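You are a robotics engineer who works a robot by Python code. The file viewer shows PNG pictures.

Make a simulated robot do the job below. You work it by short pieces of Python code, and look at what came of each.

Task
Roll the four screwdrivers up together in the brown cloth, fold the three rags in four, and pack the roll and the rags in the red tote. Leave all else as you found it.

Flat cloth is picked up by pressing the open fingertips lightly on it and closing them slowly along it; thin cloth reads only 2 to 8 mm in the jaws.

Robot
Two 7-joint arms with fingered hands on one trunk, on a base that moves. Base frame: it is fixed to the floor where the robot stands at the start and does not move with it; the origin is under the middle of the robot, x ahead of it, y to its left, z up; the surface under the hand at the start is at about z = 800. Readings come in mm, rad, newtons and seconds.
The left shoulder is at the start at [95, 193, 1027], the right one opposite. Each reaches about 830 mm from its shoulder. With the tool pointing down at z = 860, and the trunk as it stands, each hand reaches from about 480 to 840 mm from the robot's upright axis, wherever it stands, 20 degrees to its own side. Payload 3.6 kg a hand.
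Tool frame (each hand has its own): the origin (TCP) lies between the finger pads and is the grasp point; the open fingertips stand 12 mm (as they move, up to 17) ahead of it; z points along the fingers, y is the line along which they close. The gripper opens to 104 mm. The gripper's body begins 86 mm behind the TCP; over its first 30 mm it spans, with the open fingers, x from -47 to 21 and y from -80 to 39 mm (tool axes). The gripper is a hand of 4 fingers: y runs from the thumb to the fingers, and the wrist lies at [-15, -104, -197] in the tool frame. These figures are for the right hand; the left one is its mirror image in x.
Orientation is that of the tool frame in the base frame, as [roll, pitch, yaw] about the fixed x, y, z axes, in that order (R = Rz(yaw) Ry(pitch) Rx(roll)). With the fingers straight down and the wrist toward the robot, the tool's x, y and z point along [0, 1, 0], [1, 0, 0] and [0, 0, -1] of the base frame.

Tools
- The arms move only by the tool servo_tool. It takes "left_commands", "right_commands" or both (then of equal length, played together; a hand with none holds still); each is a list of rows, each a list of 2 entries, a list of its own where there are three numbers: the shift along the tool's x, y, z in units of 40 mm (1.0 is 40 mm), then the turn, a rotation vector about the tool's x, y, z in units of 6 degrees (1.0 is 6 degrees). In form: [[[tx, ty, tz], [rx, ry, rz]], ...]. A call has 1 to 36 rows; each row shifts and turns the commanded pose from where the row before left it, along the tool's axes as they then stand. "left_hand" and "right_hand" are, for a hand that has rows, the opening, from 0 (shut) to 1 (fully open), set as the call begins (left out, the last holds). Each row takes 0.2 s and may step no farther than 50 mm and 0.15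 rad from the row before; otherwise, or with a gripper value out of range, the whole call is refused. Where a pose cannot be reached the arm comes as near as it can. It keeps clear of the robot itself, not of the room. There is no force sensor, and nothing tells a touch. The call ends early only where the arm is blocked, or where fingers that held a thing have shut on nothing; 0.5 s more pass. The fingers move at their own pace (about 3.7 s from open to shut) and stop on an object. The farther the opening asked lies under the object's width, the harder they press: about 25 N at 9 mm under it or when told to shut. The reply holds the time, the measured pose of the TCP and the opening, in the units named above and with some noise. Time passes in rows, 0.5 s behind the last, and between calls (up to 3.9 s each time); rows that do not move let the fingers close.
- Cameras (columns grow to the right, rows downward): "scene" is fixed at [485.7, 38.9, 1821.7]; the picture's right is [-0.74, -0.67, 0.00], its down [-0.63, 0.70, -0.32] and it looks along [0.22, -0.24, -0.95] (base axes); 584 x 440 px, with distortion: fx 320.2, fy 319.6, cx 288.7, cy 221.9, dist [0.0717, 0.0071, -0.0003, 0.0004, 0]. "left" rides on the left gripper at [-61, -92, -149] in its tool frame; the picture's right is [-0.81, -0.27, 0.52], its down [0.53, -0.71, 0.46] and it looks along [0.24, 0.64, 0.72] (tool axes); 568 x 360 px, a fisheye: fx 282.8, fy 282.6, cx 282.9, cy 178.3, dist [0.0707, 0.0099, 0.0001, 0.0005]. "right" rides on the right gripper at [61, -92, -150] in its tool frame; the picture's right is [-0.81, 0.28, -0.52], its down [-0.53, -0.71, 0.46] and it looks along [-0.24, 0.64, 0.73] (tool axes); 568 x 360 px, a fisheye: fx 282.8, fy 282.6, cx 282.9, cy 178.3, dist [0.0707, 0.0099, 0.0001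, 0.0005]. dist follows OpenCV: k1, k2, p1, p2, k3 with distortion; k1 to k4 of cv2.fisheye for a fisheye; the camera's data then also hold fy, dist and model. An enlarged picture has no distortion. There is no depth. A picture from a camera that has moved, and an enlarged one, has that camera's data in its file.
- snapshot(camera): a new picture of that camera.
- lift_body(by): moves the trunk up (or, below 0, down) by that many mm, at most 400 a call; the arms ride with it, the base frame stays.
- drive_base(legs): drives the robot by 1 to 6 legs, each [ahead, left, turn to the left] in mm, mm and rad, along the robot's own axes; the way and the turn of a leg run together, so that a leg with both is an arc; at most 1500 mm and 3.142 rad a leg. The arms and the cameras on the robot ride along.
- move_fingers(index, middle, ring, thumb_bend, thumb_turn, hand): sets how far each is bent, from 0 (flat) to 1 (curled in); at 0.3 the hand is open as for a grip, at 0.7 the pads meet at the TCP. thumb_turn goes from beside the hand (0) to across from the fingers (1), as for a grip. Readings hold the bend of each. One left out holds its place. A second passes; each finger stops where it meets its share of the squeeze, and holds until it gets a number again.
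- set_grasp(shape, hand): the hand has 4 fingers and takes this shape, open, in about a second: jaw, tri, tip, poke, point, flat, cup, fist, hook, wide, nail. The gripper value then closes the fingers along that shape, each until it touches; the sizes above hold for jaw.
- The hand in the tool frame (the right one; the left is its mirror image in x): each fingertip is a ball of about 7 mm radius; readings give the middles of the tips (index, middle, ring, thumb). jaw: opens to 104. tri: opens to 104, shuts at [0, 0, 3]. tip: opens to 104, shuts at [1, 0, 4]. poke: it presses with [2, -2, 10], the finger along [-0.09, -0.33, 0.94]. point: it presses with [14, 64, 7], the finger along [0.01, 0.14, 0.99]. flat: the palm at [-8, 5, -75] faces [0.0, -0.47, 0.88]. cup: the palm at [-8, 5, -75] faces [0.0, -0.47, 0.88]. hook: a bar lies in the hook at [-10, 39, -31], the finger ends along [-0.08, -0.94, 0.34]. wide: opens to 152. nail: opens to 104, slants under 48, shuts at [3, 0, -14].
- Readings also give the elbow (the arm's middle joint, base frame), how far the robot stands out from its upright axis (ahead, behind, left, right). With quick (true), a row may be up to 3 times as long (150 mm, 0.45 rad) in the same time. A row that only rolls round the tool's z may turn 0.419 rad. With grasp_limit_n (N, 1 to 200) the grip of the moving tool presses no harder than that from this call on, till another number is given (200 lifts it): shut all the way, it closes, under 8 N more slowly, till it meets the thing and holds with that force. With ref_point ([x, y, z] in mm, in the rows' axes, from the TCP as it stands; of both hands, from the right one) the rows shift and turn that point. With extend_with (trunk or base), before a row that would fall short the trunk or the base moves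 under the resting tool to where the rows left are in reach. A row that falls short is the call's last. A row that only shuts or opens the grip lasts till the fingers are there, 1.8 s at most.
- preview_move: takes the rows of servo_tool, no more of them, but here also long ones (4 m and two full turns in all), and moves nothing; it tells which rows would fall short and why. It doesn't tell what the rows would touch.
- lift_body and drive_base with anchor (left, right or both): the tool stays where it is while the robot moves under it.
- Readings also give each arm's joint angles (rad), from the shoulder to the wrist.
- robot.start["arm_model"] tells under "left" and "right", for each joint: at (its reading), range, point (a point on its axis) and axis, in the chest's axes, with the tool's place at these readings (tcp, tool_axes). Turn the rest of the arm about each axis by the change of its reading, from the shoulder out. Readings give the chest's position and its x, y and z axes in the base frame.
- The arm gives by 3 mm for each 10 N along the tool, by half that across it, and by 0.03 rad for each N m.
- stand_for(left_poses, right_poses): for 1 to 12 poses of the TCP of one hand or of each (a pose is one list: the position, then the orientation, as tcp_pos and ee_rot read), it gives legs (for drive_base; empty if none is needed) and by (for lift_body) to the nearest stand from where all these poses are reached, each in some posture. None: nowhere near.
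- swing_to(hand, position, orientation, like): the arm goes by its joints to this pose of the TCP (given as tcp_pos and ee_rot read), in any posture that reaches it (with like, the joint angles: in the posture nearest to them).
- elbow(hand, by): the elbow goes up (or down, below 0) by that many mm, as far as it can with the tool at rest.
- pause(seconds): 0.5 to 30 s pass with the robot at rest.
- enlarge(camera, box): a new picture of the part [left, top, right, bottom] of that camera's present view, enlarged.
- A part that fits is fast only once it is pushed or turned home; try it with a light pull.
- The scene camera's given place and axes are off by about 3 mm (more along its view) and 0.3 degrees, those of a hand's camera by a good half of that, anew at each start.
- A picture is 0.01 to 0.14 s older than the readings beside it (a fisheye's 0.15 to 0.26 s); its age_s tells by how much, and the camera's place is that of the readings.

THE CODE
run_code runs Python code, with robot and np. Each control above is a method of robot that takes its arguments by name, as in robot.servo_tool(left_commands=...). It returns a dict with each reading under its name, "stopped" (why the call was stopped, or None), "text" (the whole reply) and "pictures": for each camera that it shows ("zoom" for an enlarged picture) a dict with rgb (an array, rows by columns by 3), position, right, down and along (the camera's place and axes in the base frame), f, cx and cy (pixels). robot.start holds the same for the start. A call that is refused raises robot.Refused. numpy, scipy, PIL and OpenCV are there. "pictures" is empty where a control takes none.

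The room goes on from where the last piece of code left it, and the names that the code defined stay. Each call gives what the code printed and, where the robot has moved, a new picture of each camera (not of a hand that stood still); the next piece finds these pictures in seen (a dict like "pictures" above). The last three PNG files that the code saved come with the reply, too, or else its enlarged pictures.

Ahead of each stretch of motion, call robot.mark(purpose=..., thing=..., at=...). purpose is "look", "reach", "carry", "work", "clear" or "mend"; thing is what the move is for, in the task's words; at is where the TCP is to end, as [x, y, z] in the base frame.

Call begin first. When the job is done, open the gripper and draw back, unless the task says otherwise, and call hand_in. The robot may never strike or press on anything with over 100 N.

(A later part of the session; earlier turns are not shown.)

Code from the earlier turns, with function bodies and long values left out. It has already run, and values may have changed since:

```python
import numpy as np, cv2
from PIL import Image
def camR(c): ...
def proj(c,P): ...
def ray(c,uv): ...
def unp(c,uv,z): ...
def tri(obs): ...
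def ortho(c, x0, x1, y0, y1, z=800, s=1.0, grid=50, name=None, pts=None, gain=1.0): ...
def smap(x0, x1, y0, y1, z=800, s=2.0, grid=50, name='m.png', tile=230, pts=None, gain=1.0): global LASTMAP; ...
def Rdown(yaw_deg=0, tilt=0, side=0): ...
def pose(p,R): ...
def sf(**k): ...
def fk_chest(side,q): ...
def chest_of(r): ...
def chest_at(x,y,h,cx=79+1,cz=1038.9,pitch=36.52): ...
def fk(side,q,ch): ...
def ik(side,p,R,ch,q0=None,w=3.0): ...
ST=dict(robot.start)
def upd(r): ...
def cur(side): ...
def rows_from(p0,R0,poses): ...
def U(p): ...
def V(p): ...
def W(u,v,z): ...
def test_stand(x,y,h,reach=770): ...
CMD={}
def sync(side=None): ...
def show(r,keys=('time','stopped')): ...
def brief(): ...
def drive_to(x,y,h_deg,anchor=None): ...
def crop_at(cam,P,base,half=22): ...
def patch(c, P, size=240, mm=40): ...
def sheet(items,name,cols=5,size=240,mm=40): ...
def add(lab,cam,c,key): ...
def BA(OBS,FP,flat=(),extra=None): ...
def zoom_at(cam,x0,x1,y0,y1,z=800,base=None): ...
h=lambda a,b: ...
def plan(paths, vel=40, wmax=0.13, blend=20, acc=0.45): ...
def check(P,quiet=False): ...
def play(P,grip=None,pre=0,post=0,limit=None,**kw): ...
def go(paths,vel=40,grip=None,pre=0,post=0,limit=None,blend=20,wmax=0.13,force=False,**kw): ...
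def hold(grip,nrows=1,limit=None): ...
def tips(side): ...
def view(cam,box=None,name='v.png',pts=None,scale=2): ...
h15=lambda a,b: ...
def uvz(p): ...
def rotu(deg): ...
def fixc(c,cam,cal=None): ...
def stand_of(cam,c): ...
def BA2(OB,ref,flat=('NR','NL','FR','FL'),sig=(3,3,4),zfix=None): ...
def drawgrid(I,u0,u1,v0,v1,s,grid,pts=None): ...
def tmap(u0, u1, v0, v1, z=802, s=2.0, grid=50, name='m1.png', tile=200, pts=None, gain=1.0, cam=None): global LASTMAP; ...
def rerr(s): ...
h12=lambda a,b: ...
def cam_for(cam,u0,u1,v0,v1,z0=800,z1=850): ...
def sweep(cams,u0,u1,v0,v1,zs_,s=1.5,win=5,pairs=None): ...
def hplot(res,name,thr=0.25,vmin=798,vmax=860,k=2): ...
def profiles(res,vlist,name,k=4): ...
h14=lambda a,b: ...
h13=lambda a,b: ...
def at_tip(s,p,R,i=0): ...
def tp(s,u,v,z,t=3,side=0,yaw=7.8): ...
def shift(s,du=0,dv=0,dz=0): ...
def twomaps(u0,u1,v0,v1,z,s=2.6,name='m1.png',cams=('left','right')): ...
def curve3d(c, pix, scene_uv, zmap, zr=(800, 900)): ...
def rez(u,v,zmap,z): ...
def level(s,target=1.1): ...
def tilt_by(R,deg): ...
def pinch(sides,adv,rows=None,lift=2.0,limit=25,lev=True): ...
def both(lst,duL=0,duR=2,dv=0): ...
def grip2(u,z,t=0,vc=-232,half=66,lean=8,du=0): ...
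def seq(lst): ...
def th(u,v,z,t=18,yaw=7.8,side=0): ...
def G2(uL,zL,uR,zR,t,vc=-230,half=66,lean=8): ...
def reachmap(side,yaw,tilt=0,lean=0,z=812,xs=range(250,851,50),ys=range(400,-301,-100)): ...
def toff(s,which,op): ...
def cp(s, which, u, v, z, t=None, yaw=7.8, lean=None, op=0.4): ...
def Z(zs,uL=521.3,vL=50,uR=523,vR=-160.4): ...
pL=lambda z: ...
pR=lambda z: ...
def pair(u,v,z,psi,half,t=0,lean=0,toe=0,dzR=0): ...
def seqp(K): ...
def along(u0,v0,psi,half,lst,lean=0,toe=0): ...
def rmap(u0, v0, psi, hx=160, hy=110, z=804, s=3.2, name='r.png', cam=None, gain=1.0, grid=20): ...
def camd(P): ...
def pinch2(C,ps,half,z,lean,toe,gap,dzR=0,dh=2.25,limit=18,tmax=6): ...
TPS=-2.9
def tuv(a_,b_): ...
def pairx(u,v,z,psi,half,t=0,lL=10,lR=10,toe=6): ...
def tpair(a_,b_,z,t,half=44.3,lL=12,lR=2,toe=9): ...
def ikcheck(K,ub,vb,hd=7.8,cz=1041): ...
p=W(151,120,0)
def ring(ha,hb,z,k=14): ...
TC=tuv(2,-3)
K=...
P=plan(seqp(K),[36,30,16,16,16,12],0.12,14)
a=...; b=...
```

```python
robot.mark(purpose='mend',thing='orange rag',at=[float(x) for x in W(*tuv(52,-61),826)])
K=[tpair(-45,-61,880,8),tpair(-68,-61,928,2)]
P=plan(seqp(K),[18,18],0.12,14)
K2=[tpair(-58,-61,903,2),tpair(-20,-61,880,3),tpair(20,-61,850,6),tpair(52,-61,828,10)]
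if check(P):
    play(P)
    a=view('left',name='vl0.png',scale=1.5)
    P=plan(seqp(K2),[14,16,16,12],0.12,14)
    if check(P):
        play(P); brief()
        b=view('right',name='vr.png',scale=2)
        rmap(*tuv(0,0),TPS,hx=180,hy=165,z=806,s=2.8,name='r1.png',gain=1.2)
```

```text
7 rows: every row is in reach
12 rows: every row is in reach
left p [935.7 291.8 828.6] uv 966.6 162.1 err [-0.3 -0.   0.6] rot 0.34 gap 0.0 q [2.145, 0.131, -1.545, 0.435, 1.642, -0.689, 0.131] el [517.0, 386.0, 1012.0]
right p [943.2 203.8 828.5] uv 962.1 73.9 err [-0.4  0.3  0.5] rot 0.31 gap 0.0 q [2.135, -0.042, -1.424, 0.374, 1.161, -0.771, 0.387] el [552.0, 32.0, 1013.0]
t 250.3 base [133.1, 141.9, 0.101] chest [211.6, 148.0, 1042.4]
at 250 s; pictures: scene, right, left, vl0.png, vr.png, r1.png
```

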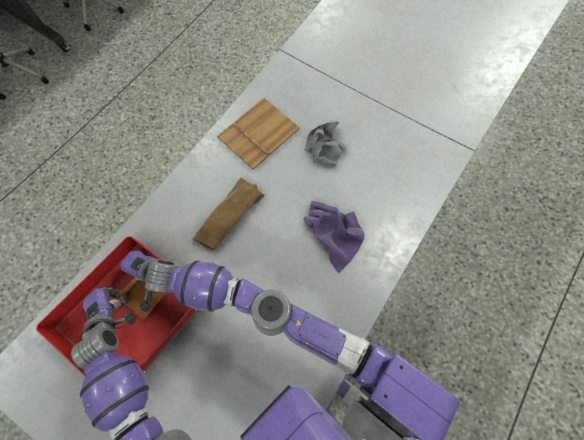

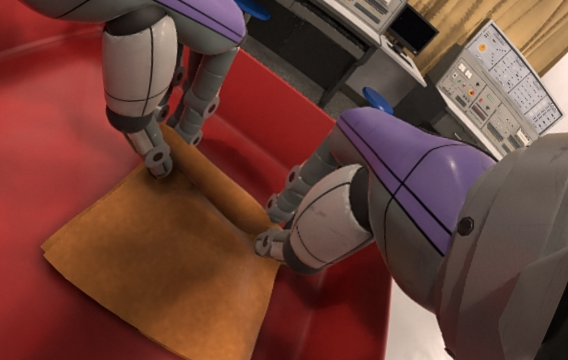

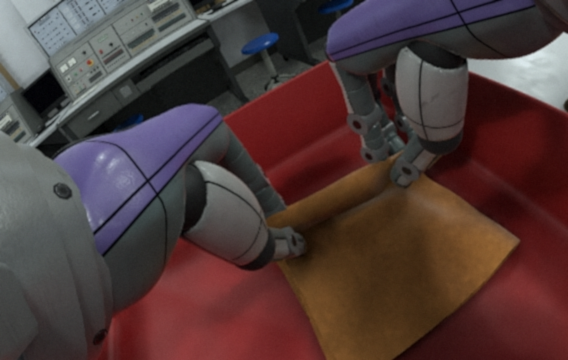

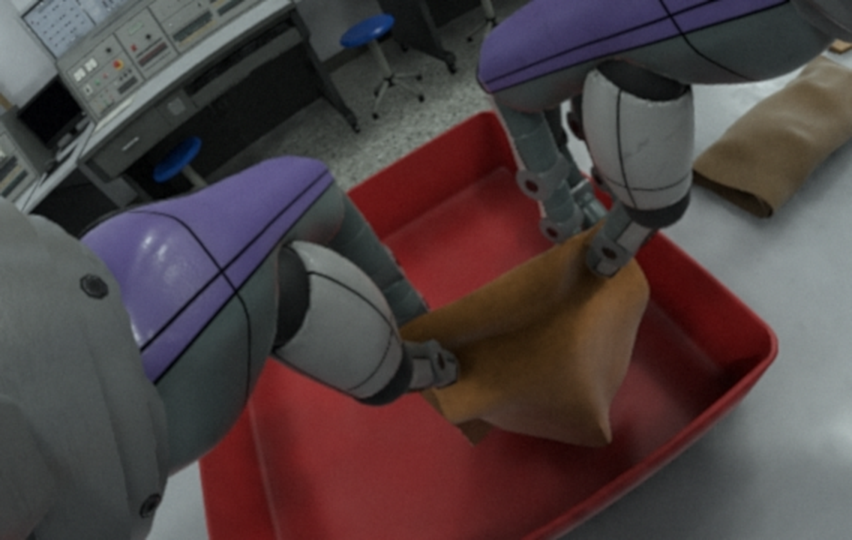

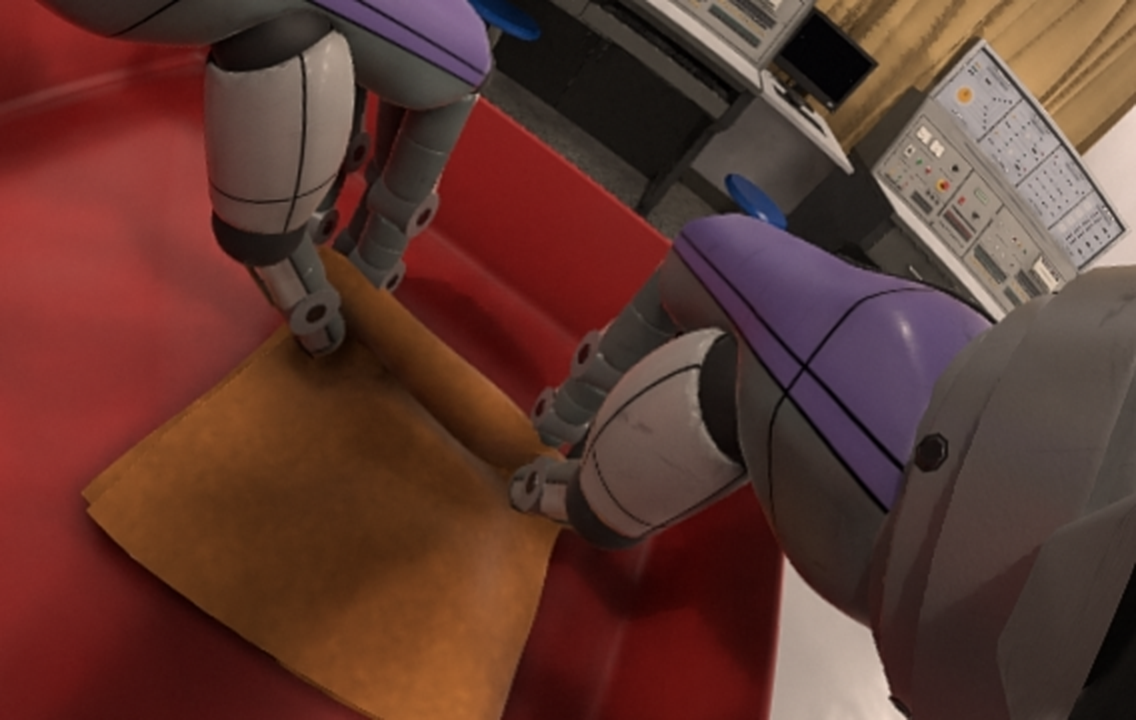

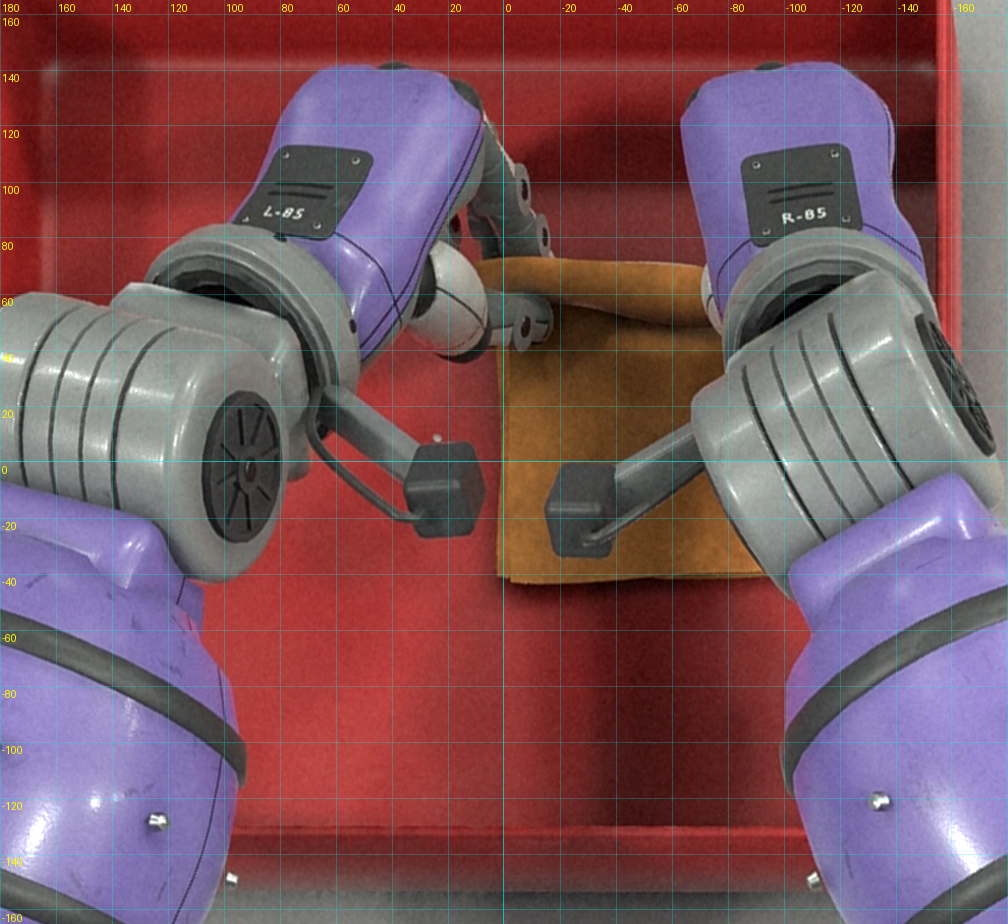

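```python
robot.mark(purpose='clear',thing='orange rag',at=[float(x) for x in W(*tuv(-110,-30),950)])
K=[tpair(54,-61,828,11),tpair(56,-61,828,11.5),tpair(58,-61,829,12),tpair(60,-61,830,13),tpair(61,-61,832,13),tpair(61,-61,836,13),tpair(61,-61,844,13),tpair(60,-61,858,13),tpair(55,-60,878,13)]
P=seqp(K)
old=dict(CMD); CMD.update({s:K[-1][s] for s in K[-1]})
P2=plan(seqp([tpair(40,-58,915,12,48,10,2,7),tpair(-110,-50,950,6,80,2,2,2)]),[30,40],0.12,30); CMD.update(old)
P={s:P[s]+P2[s] for s in P}; print(camd(P))
if check(P):
    play(P,grip={'left':0.4,'right':0.4}); brief()
    a=view('left',name='vl.png',scale=2); b=view('right',name='vr.png',scale=2)
    rmap(*tuv(0,0),TPS,hx=180,hy=165,z=806,s=2.8,name='r1.png',gain=1.2)
```

```text
[43, 44, 44, 45, 45, 45, 45, 45, 45, 42, 39, 41, 46, 51, 55, 56]
16 rows: every row is in reach
left p [770.7 325.  950. ] uv 807.7 217.4 err [0.1 0.5 0. ] rot 0.24 gap 41.2 q [2.63, 0.663, -1.834, 1.653, 1.279, -1.086, 1.061] el [432.0, 536.0, 1131.0]
right p [783.3 164.6 950.3] uv 798.4 56.8 err [-1.  -0.5  0.3] rot 0.24 gap 42.3 q [2.414, 0.485, -1.524, 1.602, 1.093, -1.351, 1.159] el [542.0, -131.0, 1090.0]
t 254.7 base [133.1, 141.9, 0.101] chest [211.9, 148.0, 1041.3]
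at 255 s; pictures: scene, right, left, vl.png, vr.png, r1.png
```

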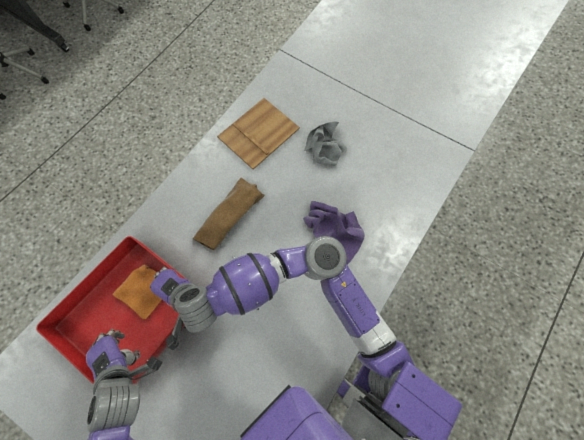

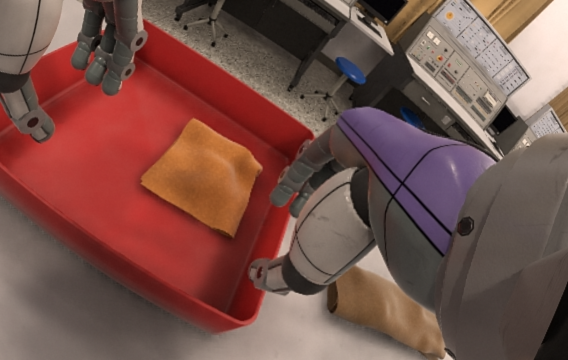

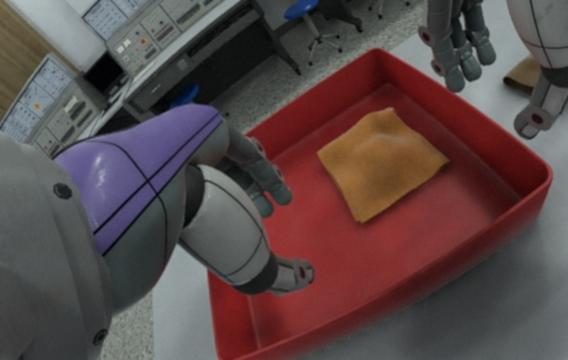

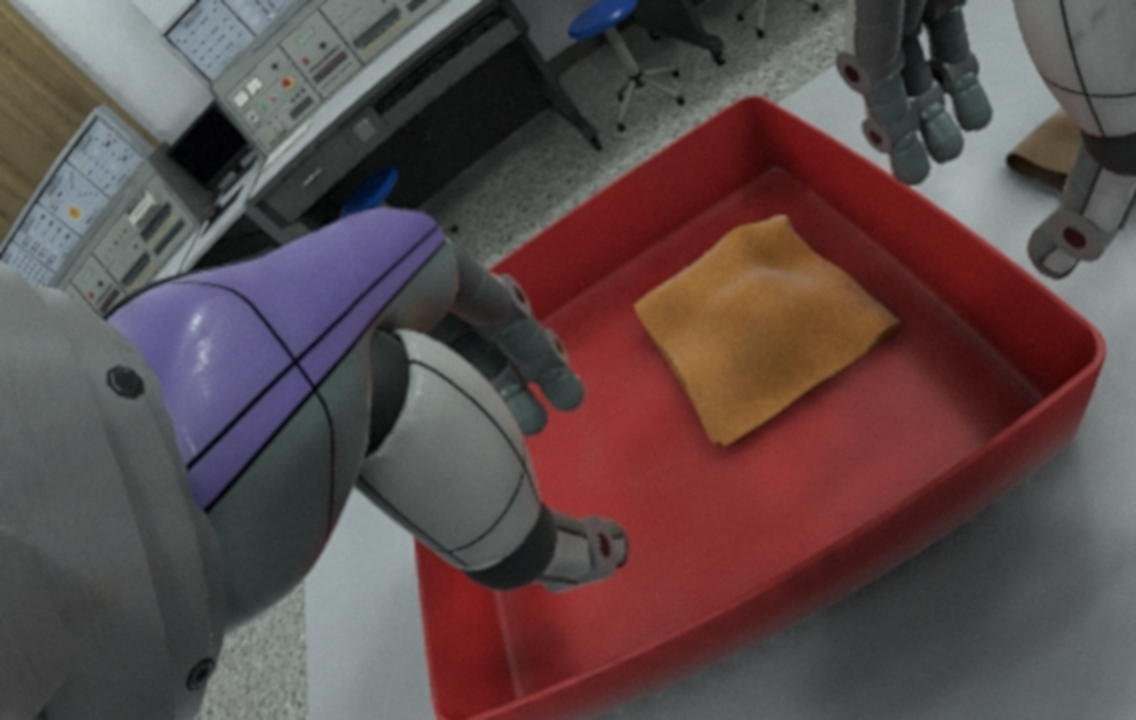

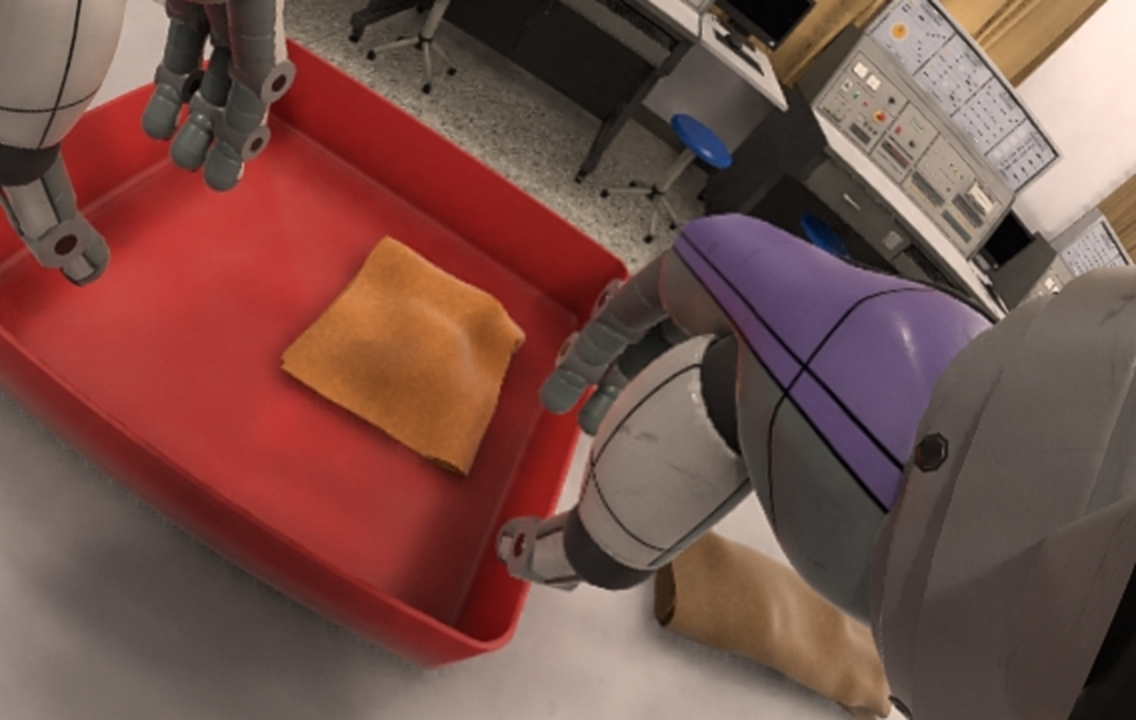

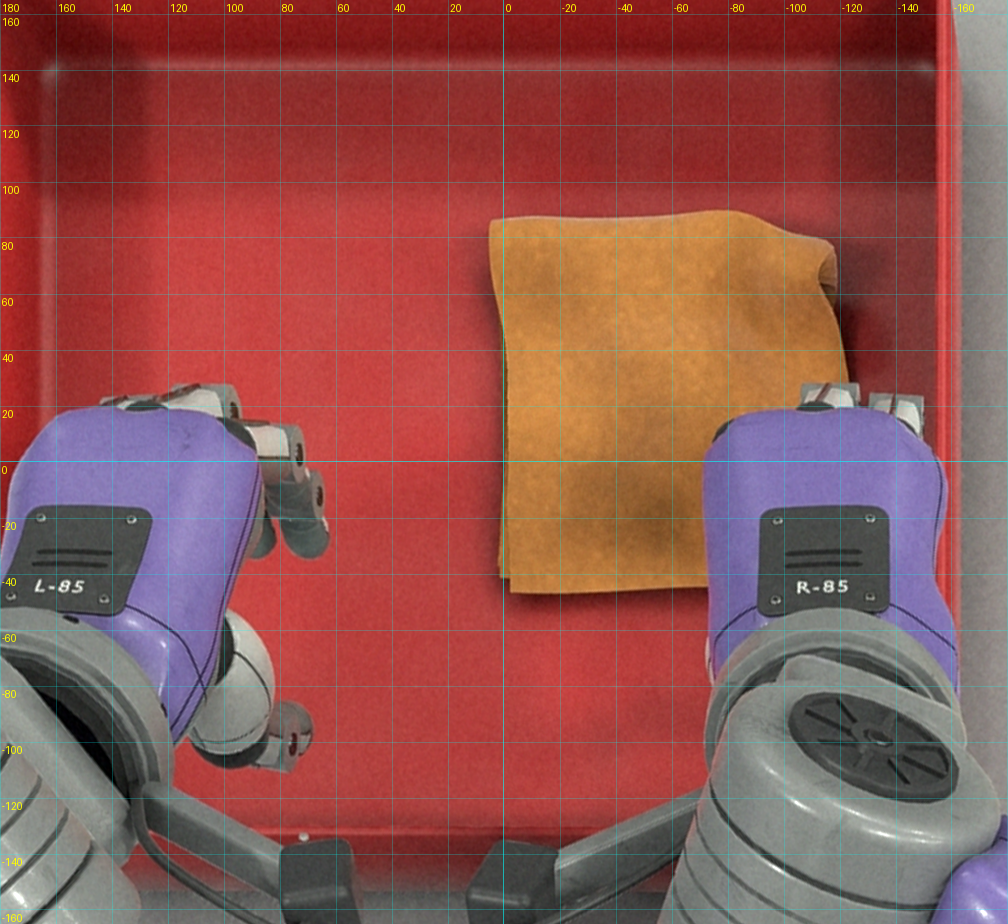

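```python
robot.mark(purpose='reach',thing='purple rag',at=[float(x) for x in W(597,-270,950)])
p=W(-55,-360,0); drive_to(p[0],p[1],7.8); brief(); print(uvz(np.r_[ST['robot x, y, heading'][:2],0]))
a=view('left',name='vl.png',scale=2); b=view('right',name='vr.png',scale=2)
I1=tmap(400,720,-530,-200,z=802,s=3.2,grid=50,name='m1.png',tile=200,gain=1.4)
```

```text
leg [[-1.97628e+02 -4.86095e+02  3.50000e-02]]
stopped: None wall 3.2
left p [ 630.6 -159.5  950. ] uv 603.1 -243.6 err [0. 0. 0.] rot 0.0 gap 41.2 q [2.63, 0.663, -1.834, 1.653, 1.279, -1.086, 1.061] el [285.0, 40.0, 1131.0]
right p [ 648.8 -319.1  950. ] uv 599.5 -404.2 err [0. 0. 0.] rot 0.0 gap 42.3 q [2.412, 0.485, -1.524, 1.6, 1.093, -1.349, 1.157] el [418.0, -623.0, 1090.0]
t 259.7 base [1.1, -366.5, 0.138] chest [78.0, -355.1, 1041.3]
[ -48.6 -363.3    0. ]
at 260 s; pictures: scene, right, left, vl.png, vr.png, m1.png
```

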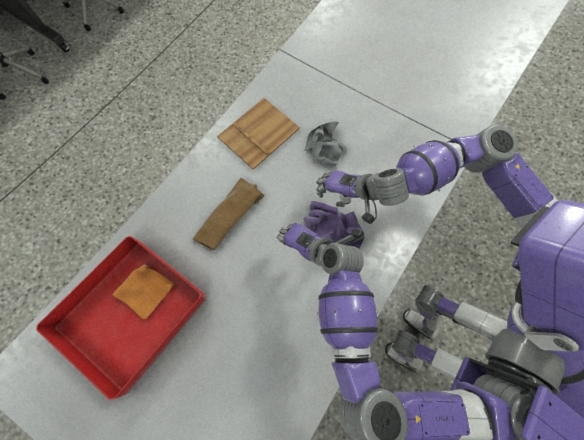

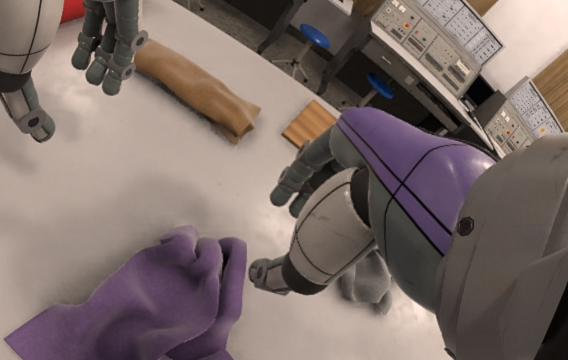

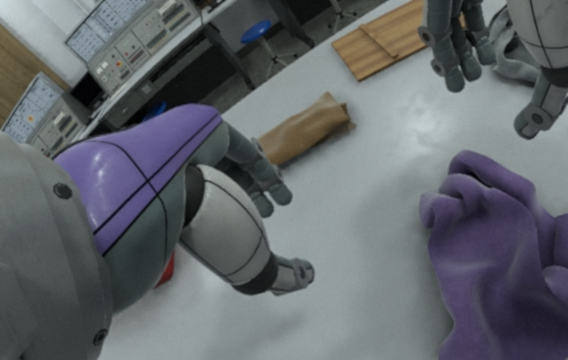

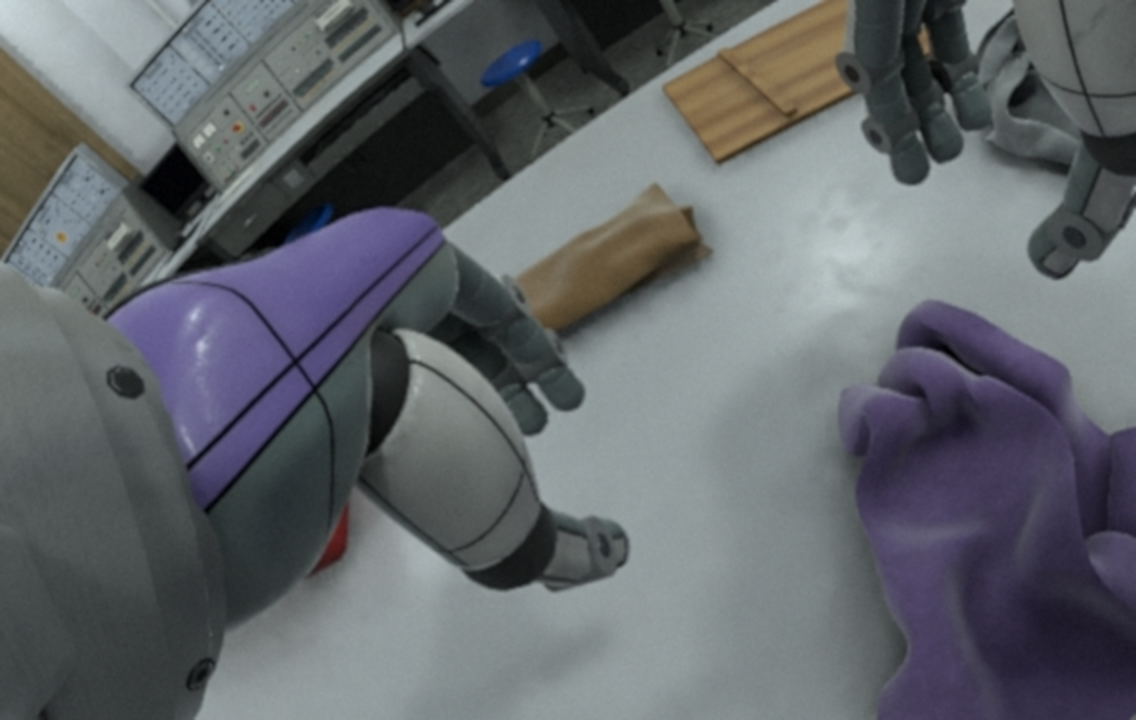

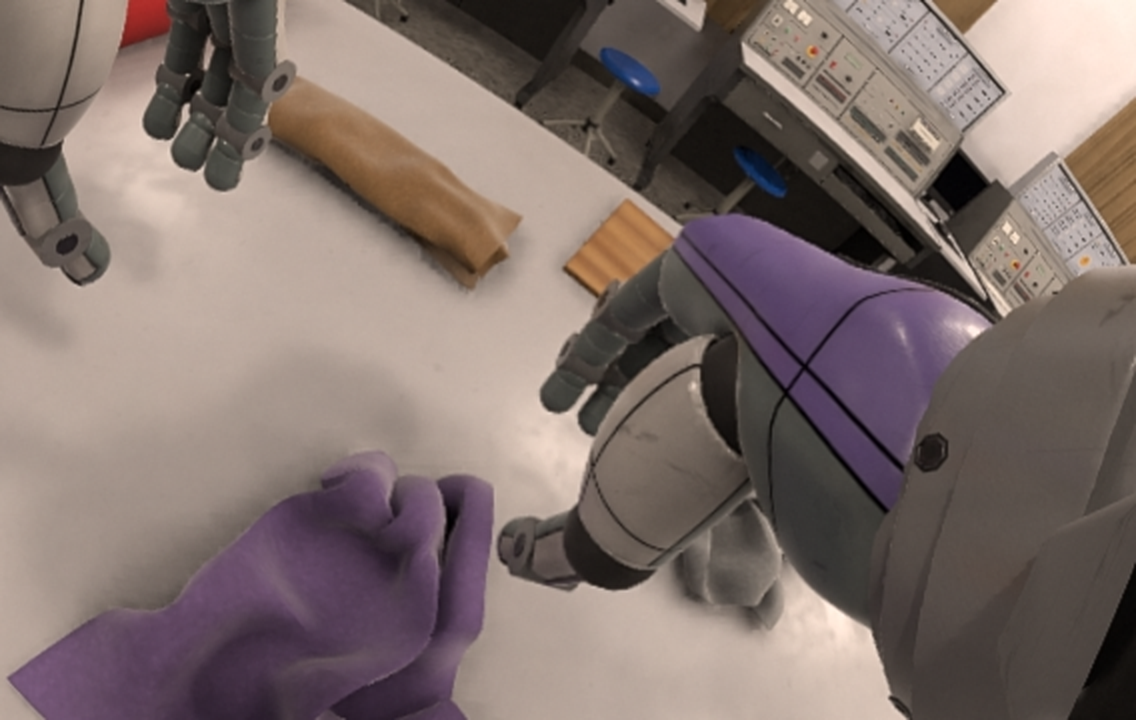

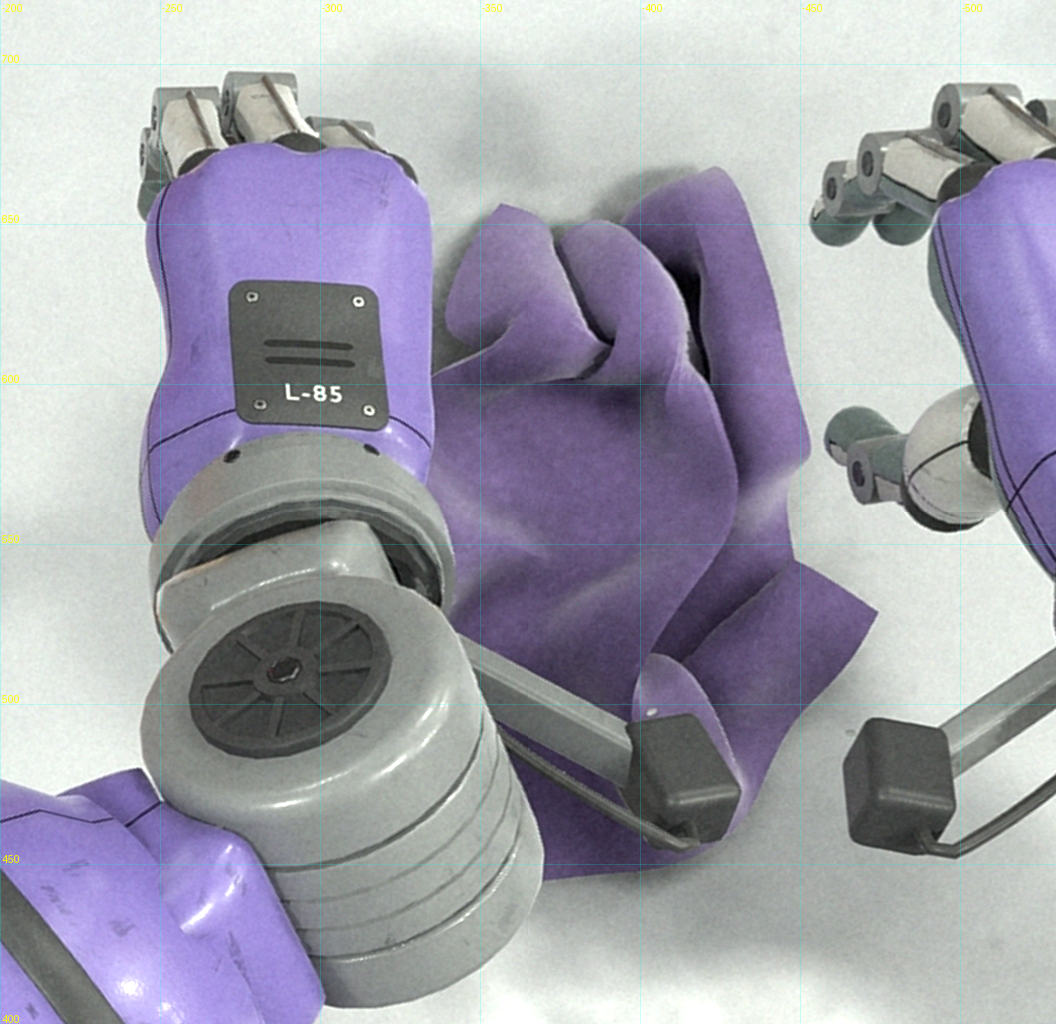

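```python
def viewg(cam,box,name,scale=1.8,gain=1.5,gamma=0.8):
    c=fixc(robot.enlarge(camera=cam,box=box)['pictures']['zoom'],cam)
    A=np.clip(255*(c['rgb']/255*gain)**gamma,0,255).astype(np.uint8)
    I=Image.fromarray(A); I=I.resize((int(I.width*scale),int(I.height*scale)),Image.LANCZOS); I.save(name); c['sc']=scale; return c
def px(c,x,y): return ((x+0.5)/c['sc']-0.5,(y+0.5)/c['sc']-0.5)
a1=viewg('left',[400,135,568,300],'vl.png'); b1=viewg('right',[110,205,280,360],'vr.png',gain=1.3)
c1=viewg('scene',[295,190,375,260],'vs.png',gain=1.3)
print(uvz(unp(b,h(8,679),802)))
```

```text
[ 461.4 -263.3  802. ]
at 260 s; pictures: vl.png, vr.png, vs.png
```

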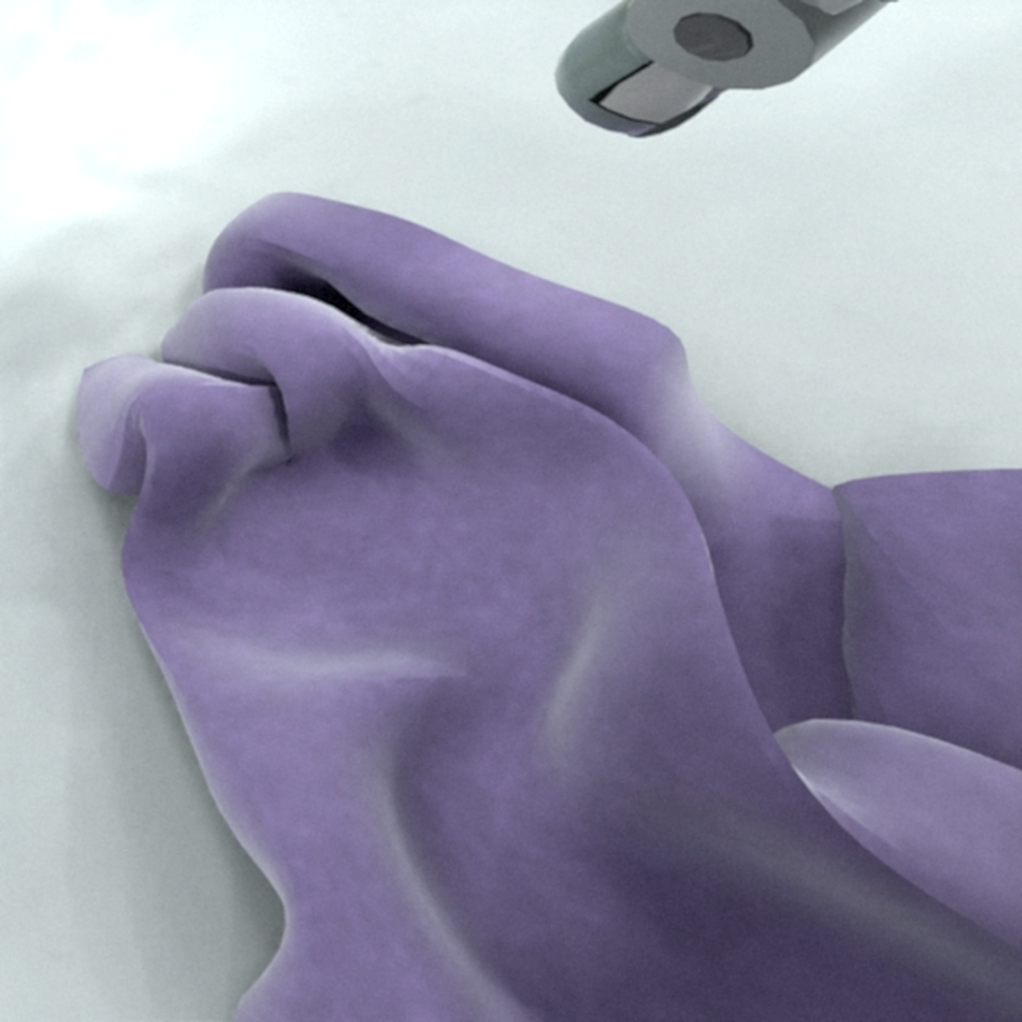

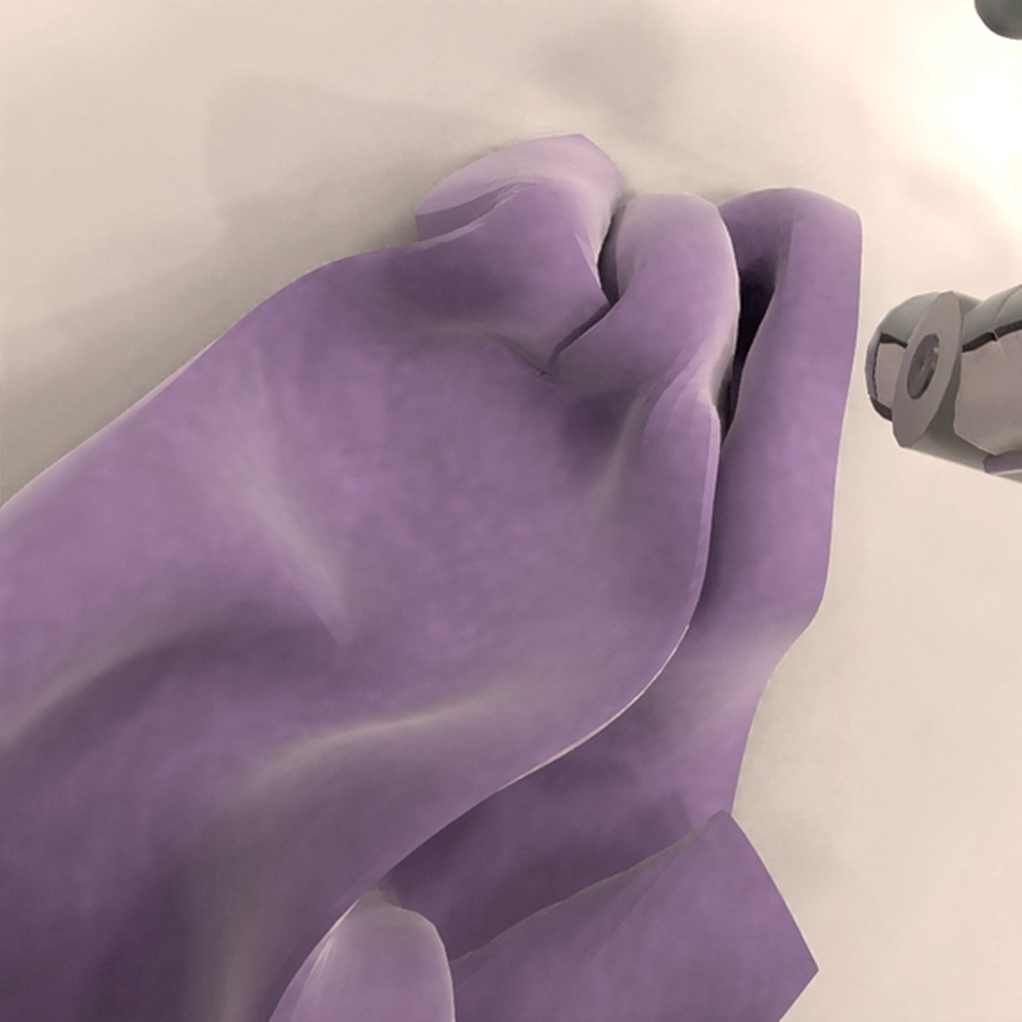

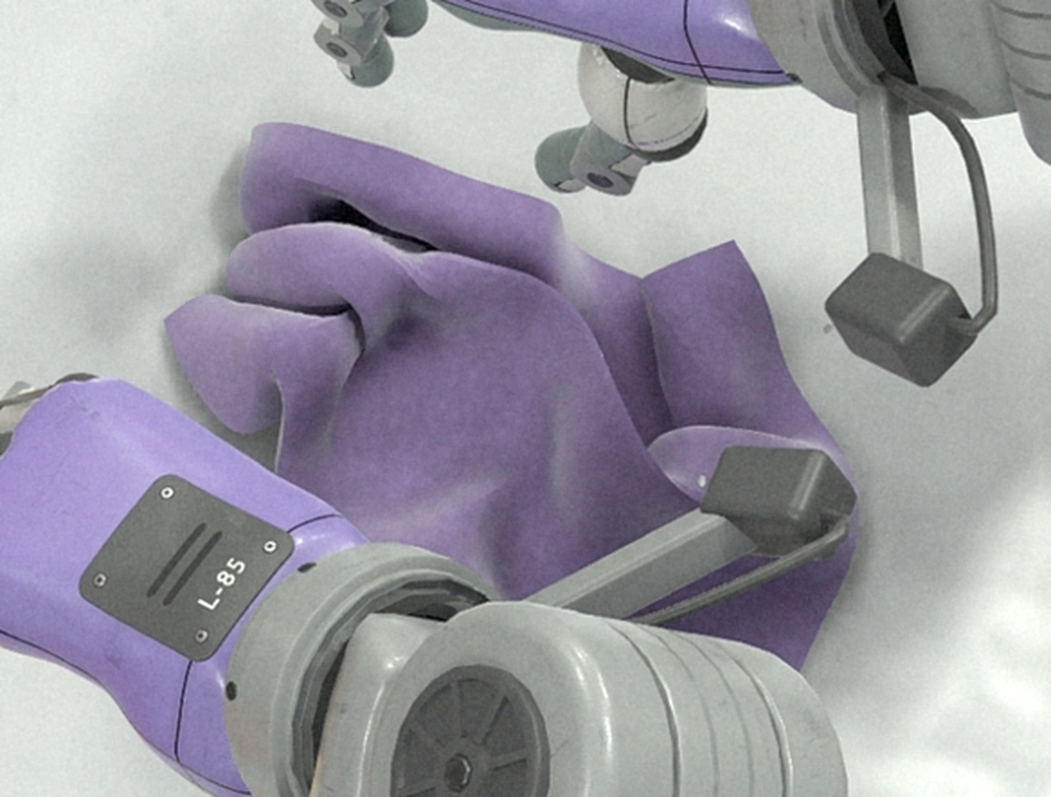

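```python
X,res=tri([(a1,px(a1,83,370)),(b1,px(b1,581,134)),(c1,px(c1,165,321))]); print('A',uvz(X),res)
X,res=tri([(b1,px(b1,818,969)),(c1,px(c1,735,241))]); print('C',uvz(X),res)
X,res=tri([(a1,px(a1,835,487)),(b1,px(b1,722,811)),(c1,px(c1,642,278))]); print('C2',uvz(X),res)
X,res=tri([(a1,px(a1,138,405)),(b1,px(b1,520,186)),(c1,px(c1,275,378))]); print('cone',uvz(X),res)
X,res=tri([(a1,px(a1,289,461)),(b1,px(b1,546,375)),(c1,px(c1,358,358))]); print('kink',uvz(X),res)
X,res=tri([(a1,px(a1,115,492)),(b1,px(b1,417,225)),(c1,px(c1,240,433))]); print('lobe',uvz(X),res)
```

```text
A [ 655.9 -355.2  805.5] [1.2, 1.2, 0.5]
C [ 526.1 -452.8  850.8] [0.1, 0.1]
C2 [ 545.  -439.5  819.9] [1.2, 0.7, 1.5]
cone [ 615.5 -348.5  846.6] [1.0, 2.9, 3.8]
kink [ 601.1 -374.7  813. ] [1.1, 0.9, 0.6]
lobe [ 617.5 -337.3  809.4] [0.3, 0.7, 0.4]
at 260 s; pictures: none, as the robot has not moved
```

```python
ZT_=807.3; ZM_=806.6
tl_=lambda u,v,z:cp('left','t',u,v,z,t=8,op=0.85)
mr_=lambda u,v,z,y:cp('right','m',u,v,z,yaw=7.8+y)
robot.mark(purpose='reach',thing='purple rag',at=[float(x) for x in tl_(643,-357,ZT_)[0]])
path={'left':[tl_(625,-315,900),tl_(645,-357,850),tl_(644,-357,824),tl_(643,-357,ZT_)],
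      'right':[mr_(560,-440,905,20),mr_(536,-434,853,30),mr_(529,-443,827,30),mr_(520,-453,ZM_,30)]}
P=plan(path,[30,26,16,9],0.13,10)
for a_,b_ in zip(P['left'],P['right']):
    ca=a_[0]+a_[1]@np.array([-61,-92,-149]); cb=b_[0]+b_[1]@np.array([61,-92,-150]); print(uvz(a_[0]),uvz(b_[0]),round(np.linalg.norm(ca-cb)),(b_[1].T@(ca-b_[0])).round())
print(check(P))
```

```text
[ 610.7 -251.1  945.8] [ 592.4 -407.8  946.4] 56 [ 114.  -77. -141.]
[ 628.3 -268.5  935.9] [ 575.9 -416.3  938.1] 66 [ 105.  -47. -133.]
[ 647.5 -287.5  925.2] [ 557.9 -425.5  929. ] 84 [  89.  -16. -128.]
[ 666.8 -306.5  914.4] [ 539.8 -434.8  919.9] 107 [  69.   12. -130.]
[ 679.5 -323.6  899.3] [ 526.9 -438.7  905.1] 124 [  44.   30. -135.]
[ 686.9 -339.2  880.8] [ 518.1 -438.3  885.9] 138 [  19.   39. -140.]
[ 693.9 -354.   862.6] [ 509.6 -438.1  867. ] 153 [  -5.   46. -144.]
[ 694.9 -357.   848.2] [ 505.  -441.8  852.4] 159 [  -8.   51. -145.]
[ 694.4 -357.   834.8] [ 501.1 -446.7  838.8] 162 [  -6.   56. -146.]
[ 694.  -357.   828.2] [ 498.1 -450.1  831.2] 165 [  -4.   60. -148.]
[ 693.7 -357.   822.2] [ 494.9 -453.7  823.9] 168 [  -2.   63. -150.]
[ 693.4 -357.   816.9] [ 492.  -456.8  817.4] 170 [  -1.   67. -152.]
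12 rows: every row is in reach
True
at 260 s; pictures: scene
```

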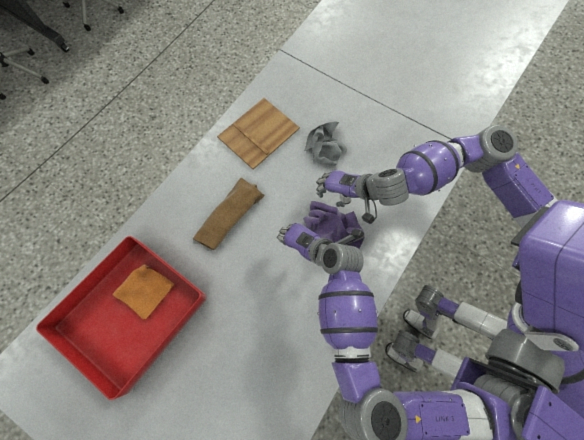

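```python
play(P,grip={'left':0.85,'right':0.4})
print(uvz(tips('left')[3]),[uvz(t) for t in tips('right')],rerr('left'),rerr('right'))
b0=view('right',name='vr0.png',scale=1.5)
robot.mark(purpose='work',thing='purple rag',at=[float(x) for x in tl_(648,-252,ZT_)[0]])
go({'left':[tl_(648,-252,ZT_)],'right':[mr_(421,-479,ZM_,8)]},vel=16)
brief(); print(uvz(tips('left')[3]),[uvz(t) for t in tips('right')])
b=view('right',name='vr.png',scale=2); a=view('left',name=None)
I1=tmap(370,730,-550,-190,z=802,s=3,grid=50,name='m1.png',tile=200,gain=1.3)
```

```text
[ 642.1 -356.7  809.5] [array([ 512.9, -437.8,  809.5]), array([ 520.4, -453.3,  808.8]), array([ 530.5, -467.2,  809.7]), array([ 467.1, -470.7,  820.8])] ([0.12, -0.02, 0.11], [-0.2, 0.1, 2.8]) ([-0.32, -0.04, 0.18], [0.2, 0.1, 0.9])
8 rows: every row is in reach
left p [ 726.  -155.5  819.3] uv 698.2 -252.6 err [-0.1 -0.6  2.4] rot 0.25 gap 88.7 q [2.344, 0.408, -1.932, 1.196, 1.117, -0.829, 1.079] el [346.0, -23.0, 1060.0]
right p [ 454.4 -413.8  819.1] uv 394.0 -471.6 err [0.3 0.5 1.7] rot 0.33 gap 41.8 q [2.183, 0.929, -1.538, 2.318, 1.166, -1.401, 1.309] el [361.0, -744.0, 1026.0]
t 264.7 base [1.1, -366.7, 0.138] chest [77.5, -355.2, 1041.7]
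[ 647.1 -252.6  809.1] [array([ 420.2, -461.6,  810.3]), array([ 421.3, -478.6,  808.8]), array([ 425.6, -495.5,  810.5]), array([ 365.5, -475.3,  821.6])]
at 265 s; pictures: scene, right, left, vr0.png, vr.png, m1.png
```

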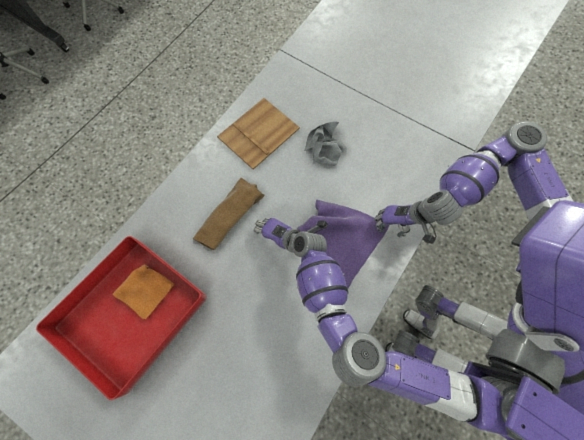

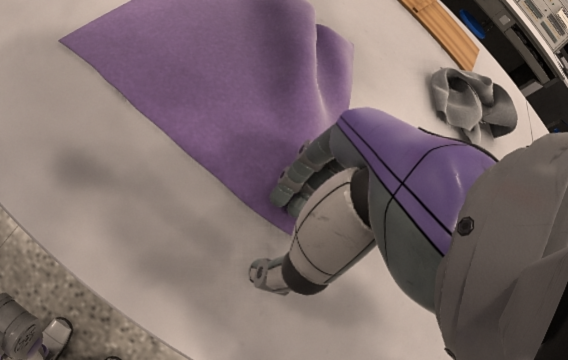

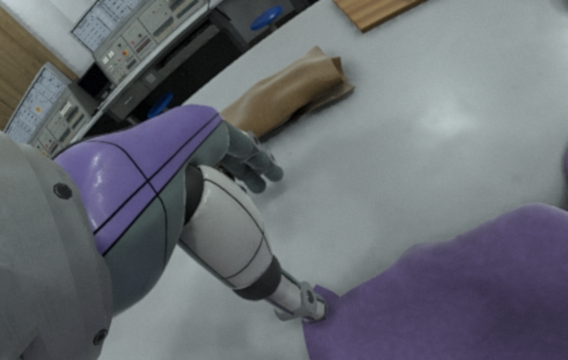

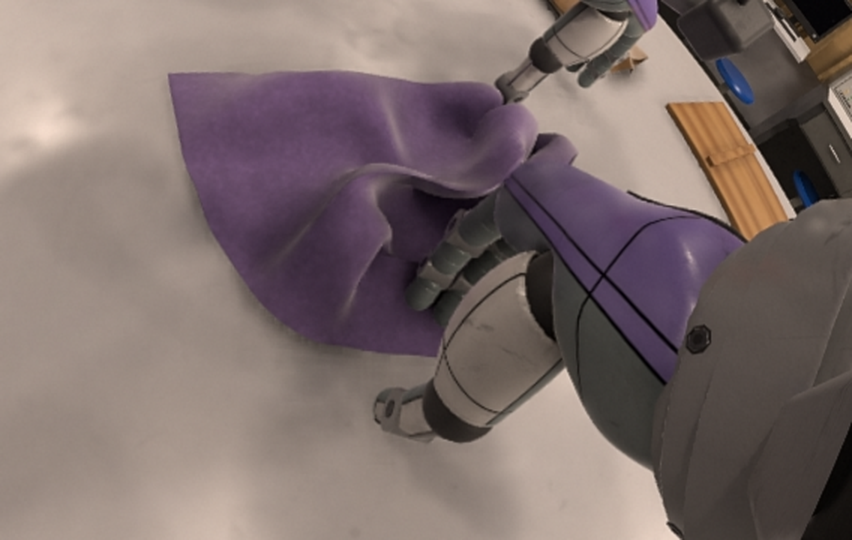

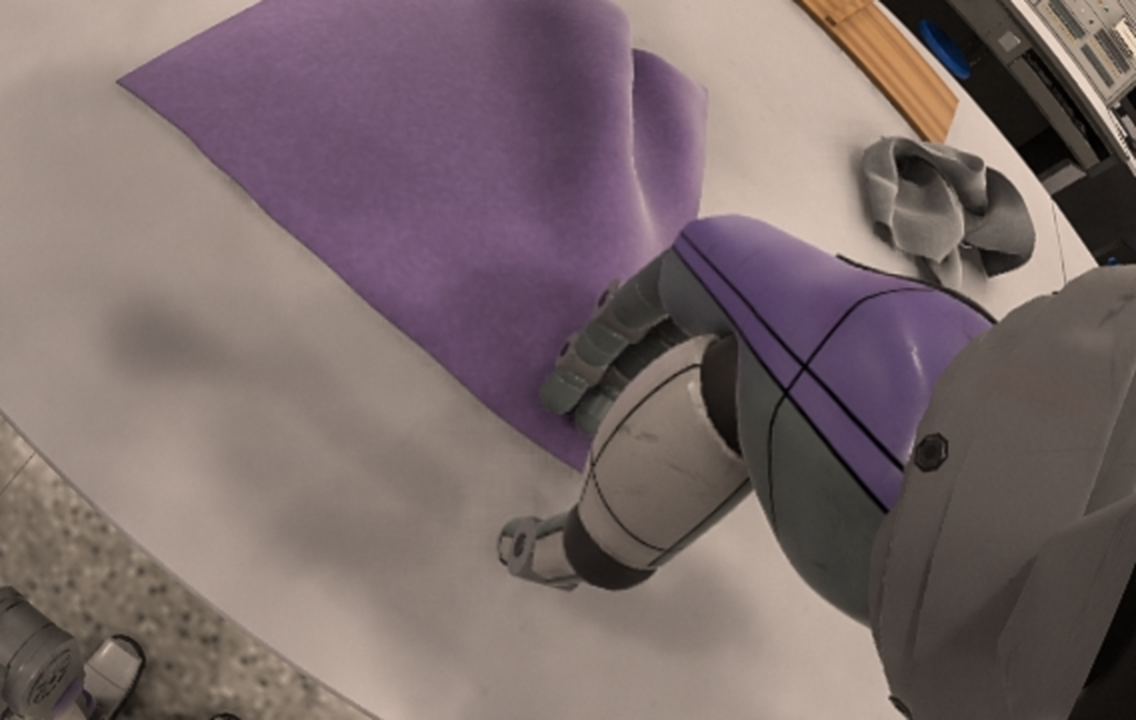

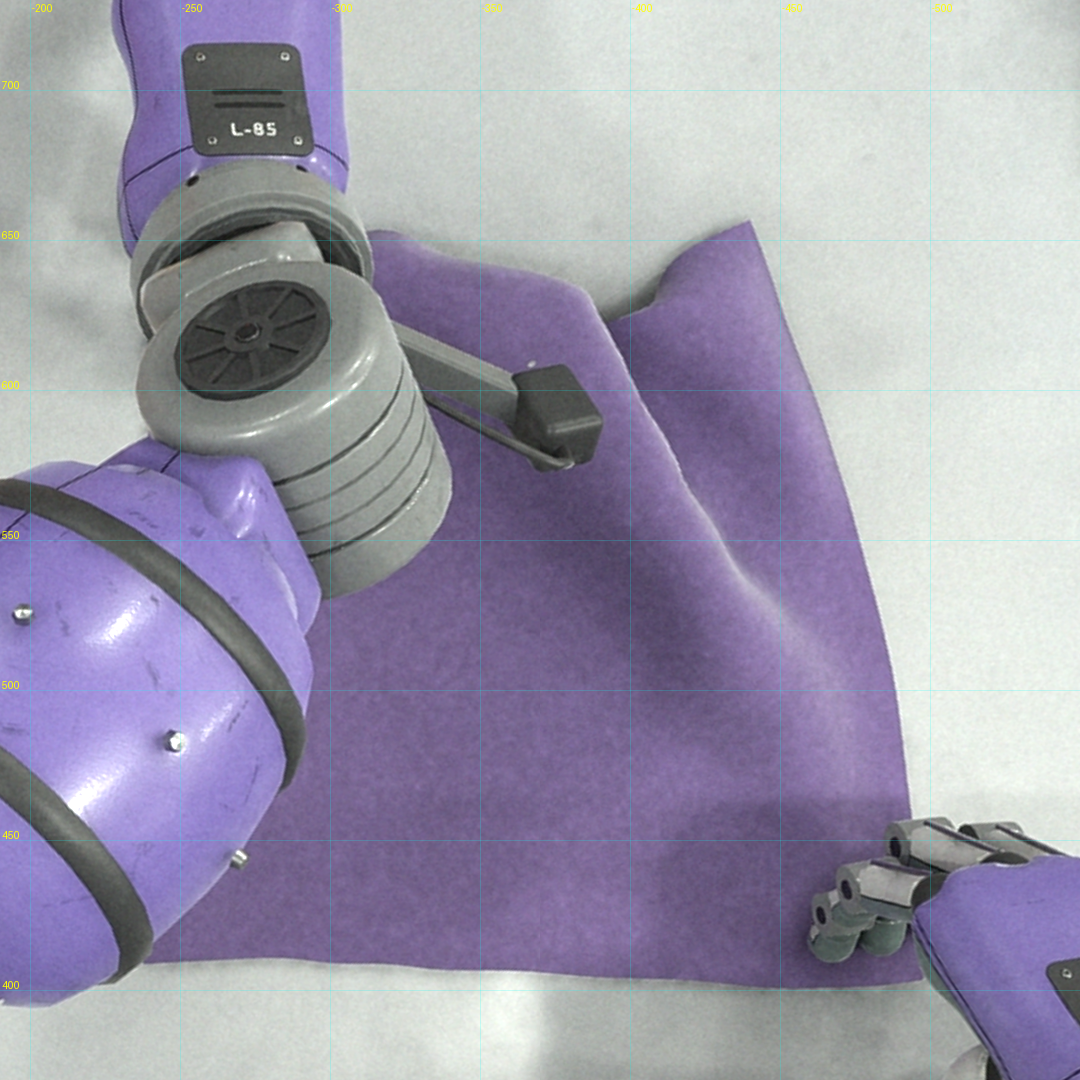

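```python
a1=viewg('left',[270,250,380,360],'vl.png',scale=1.5)
print('D',uvz(unp(b,h(117,81),801.5)))
c=fixc(robot.enlarge(camera='scene',box=[300,185,340,225])['pictures']['zoom'],'scene')
Bs=W(656.3,-440,802); X,res=tri([(b,h(708,88)),(c,proj(c,Bs[None])[0])]); print('B',uvz(X),res)
```

```text
D [ 413.8 -235.7  801.5]
B [ 655.4 -437.5  805.7] [1.0, 1.0]
at 265 s; pictures: vl.png
```

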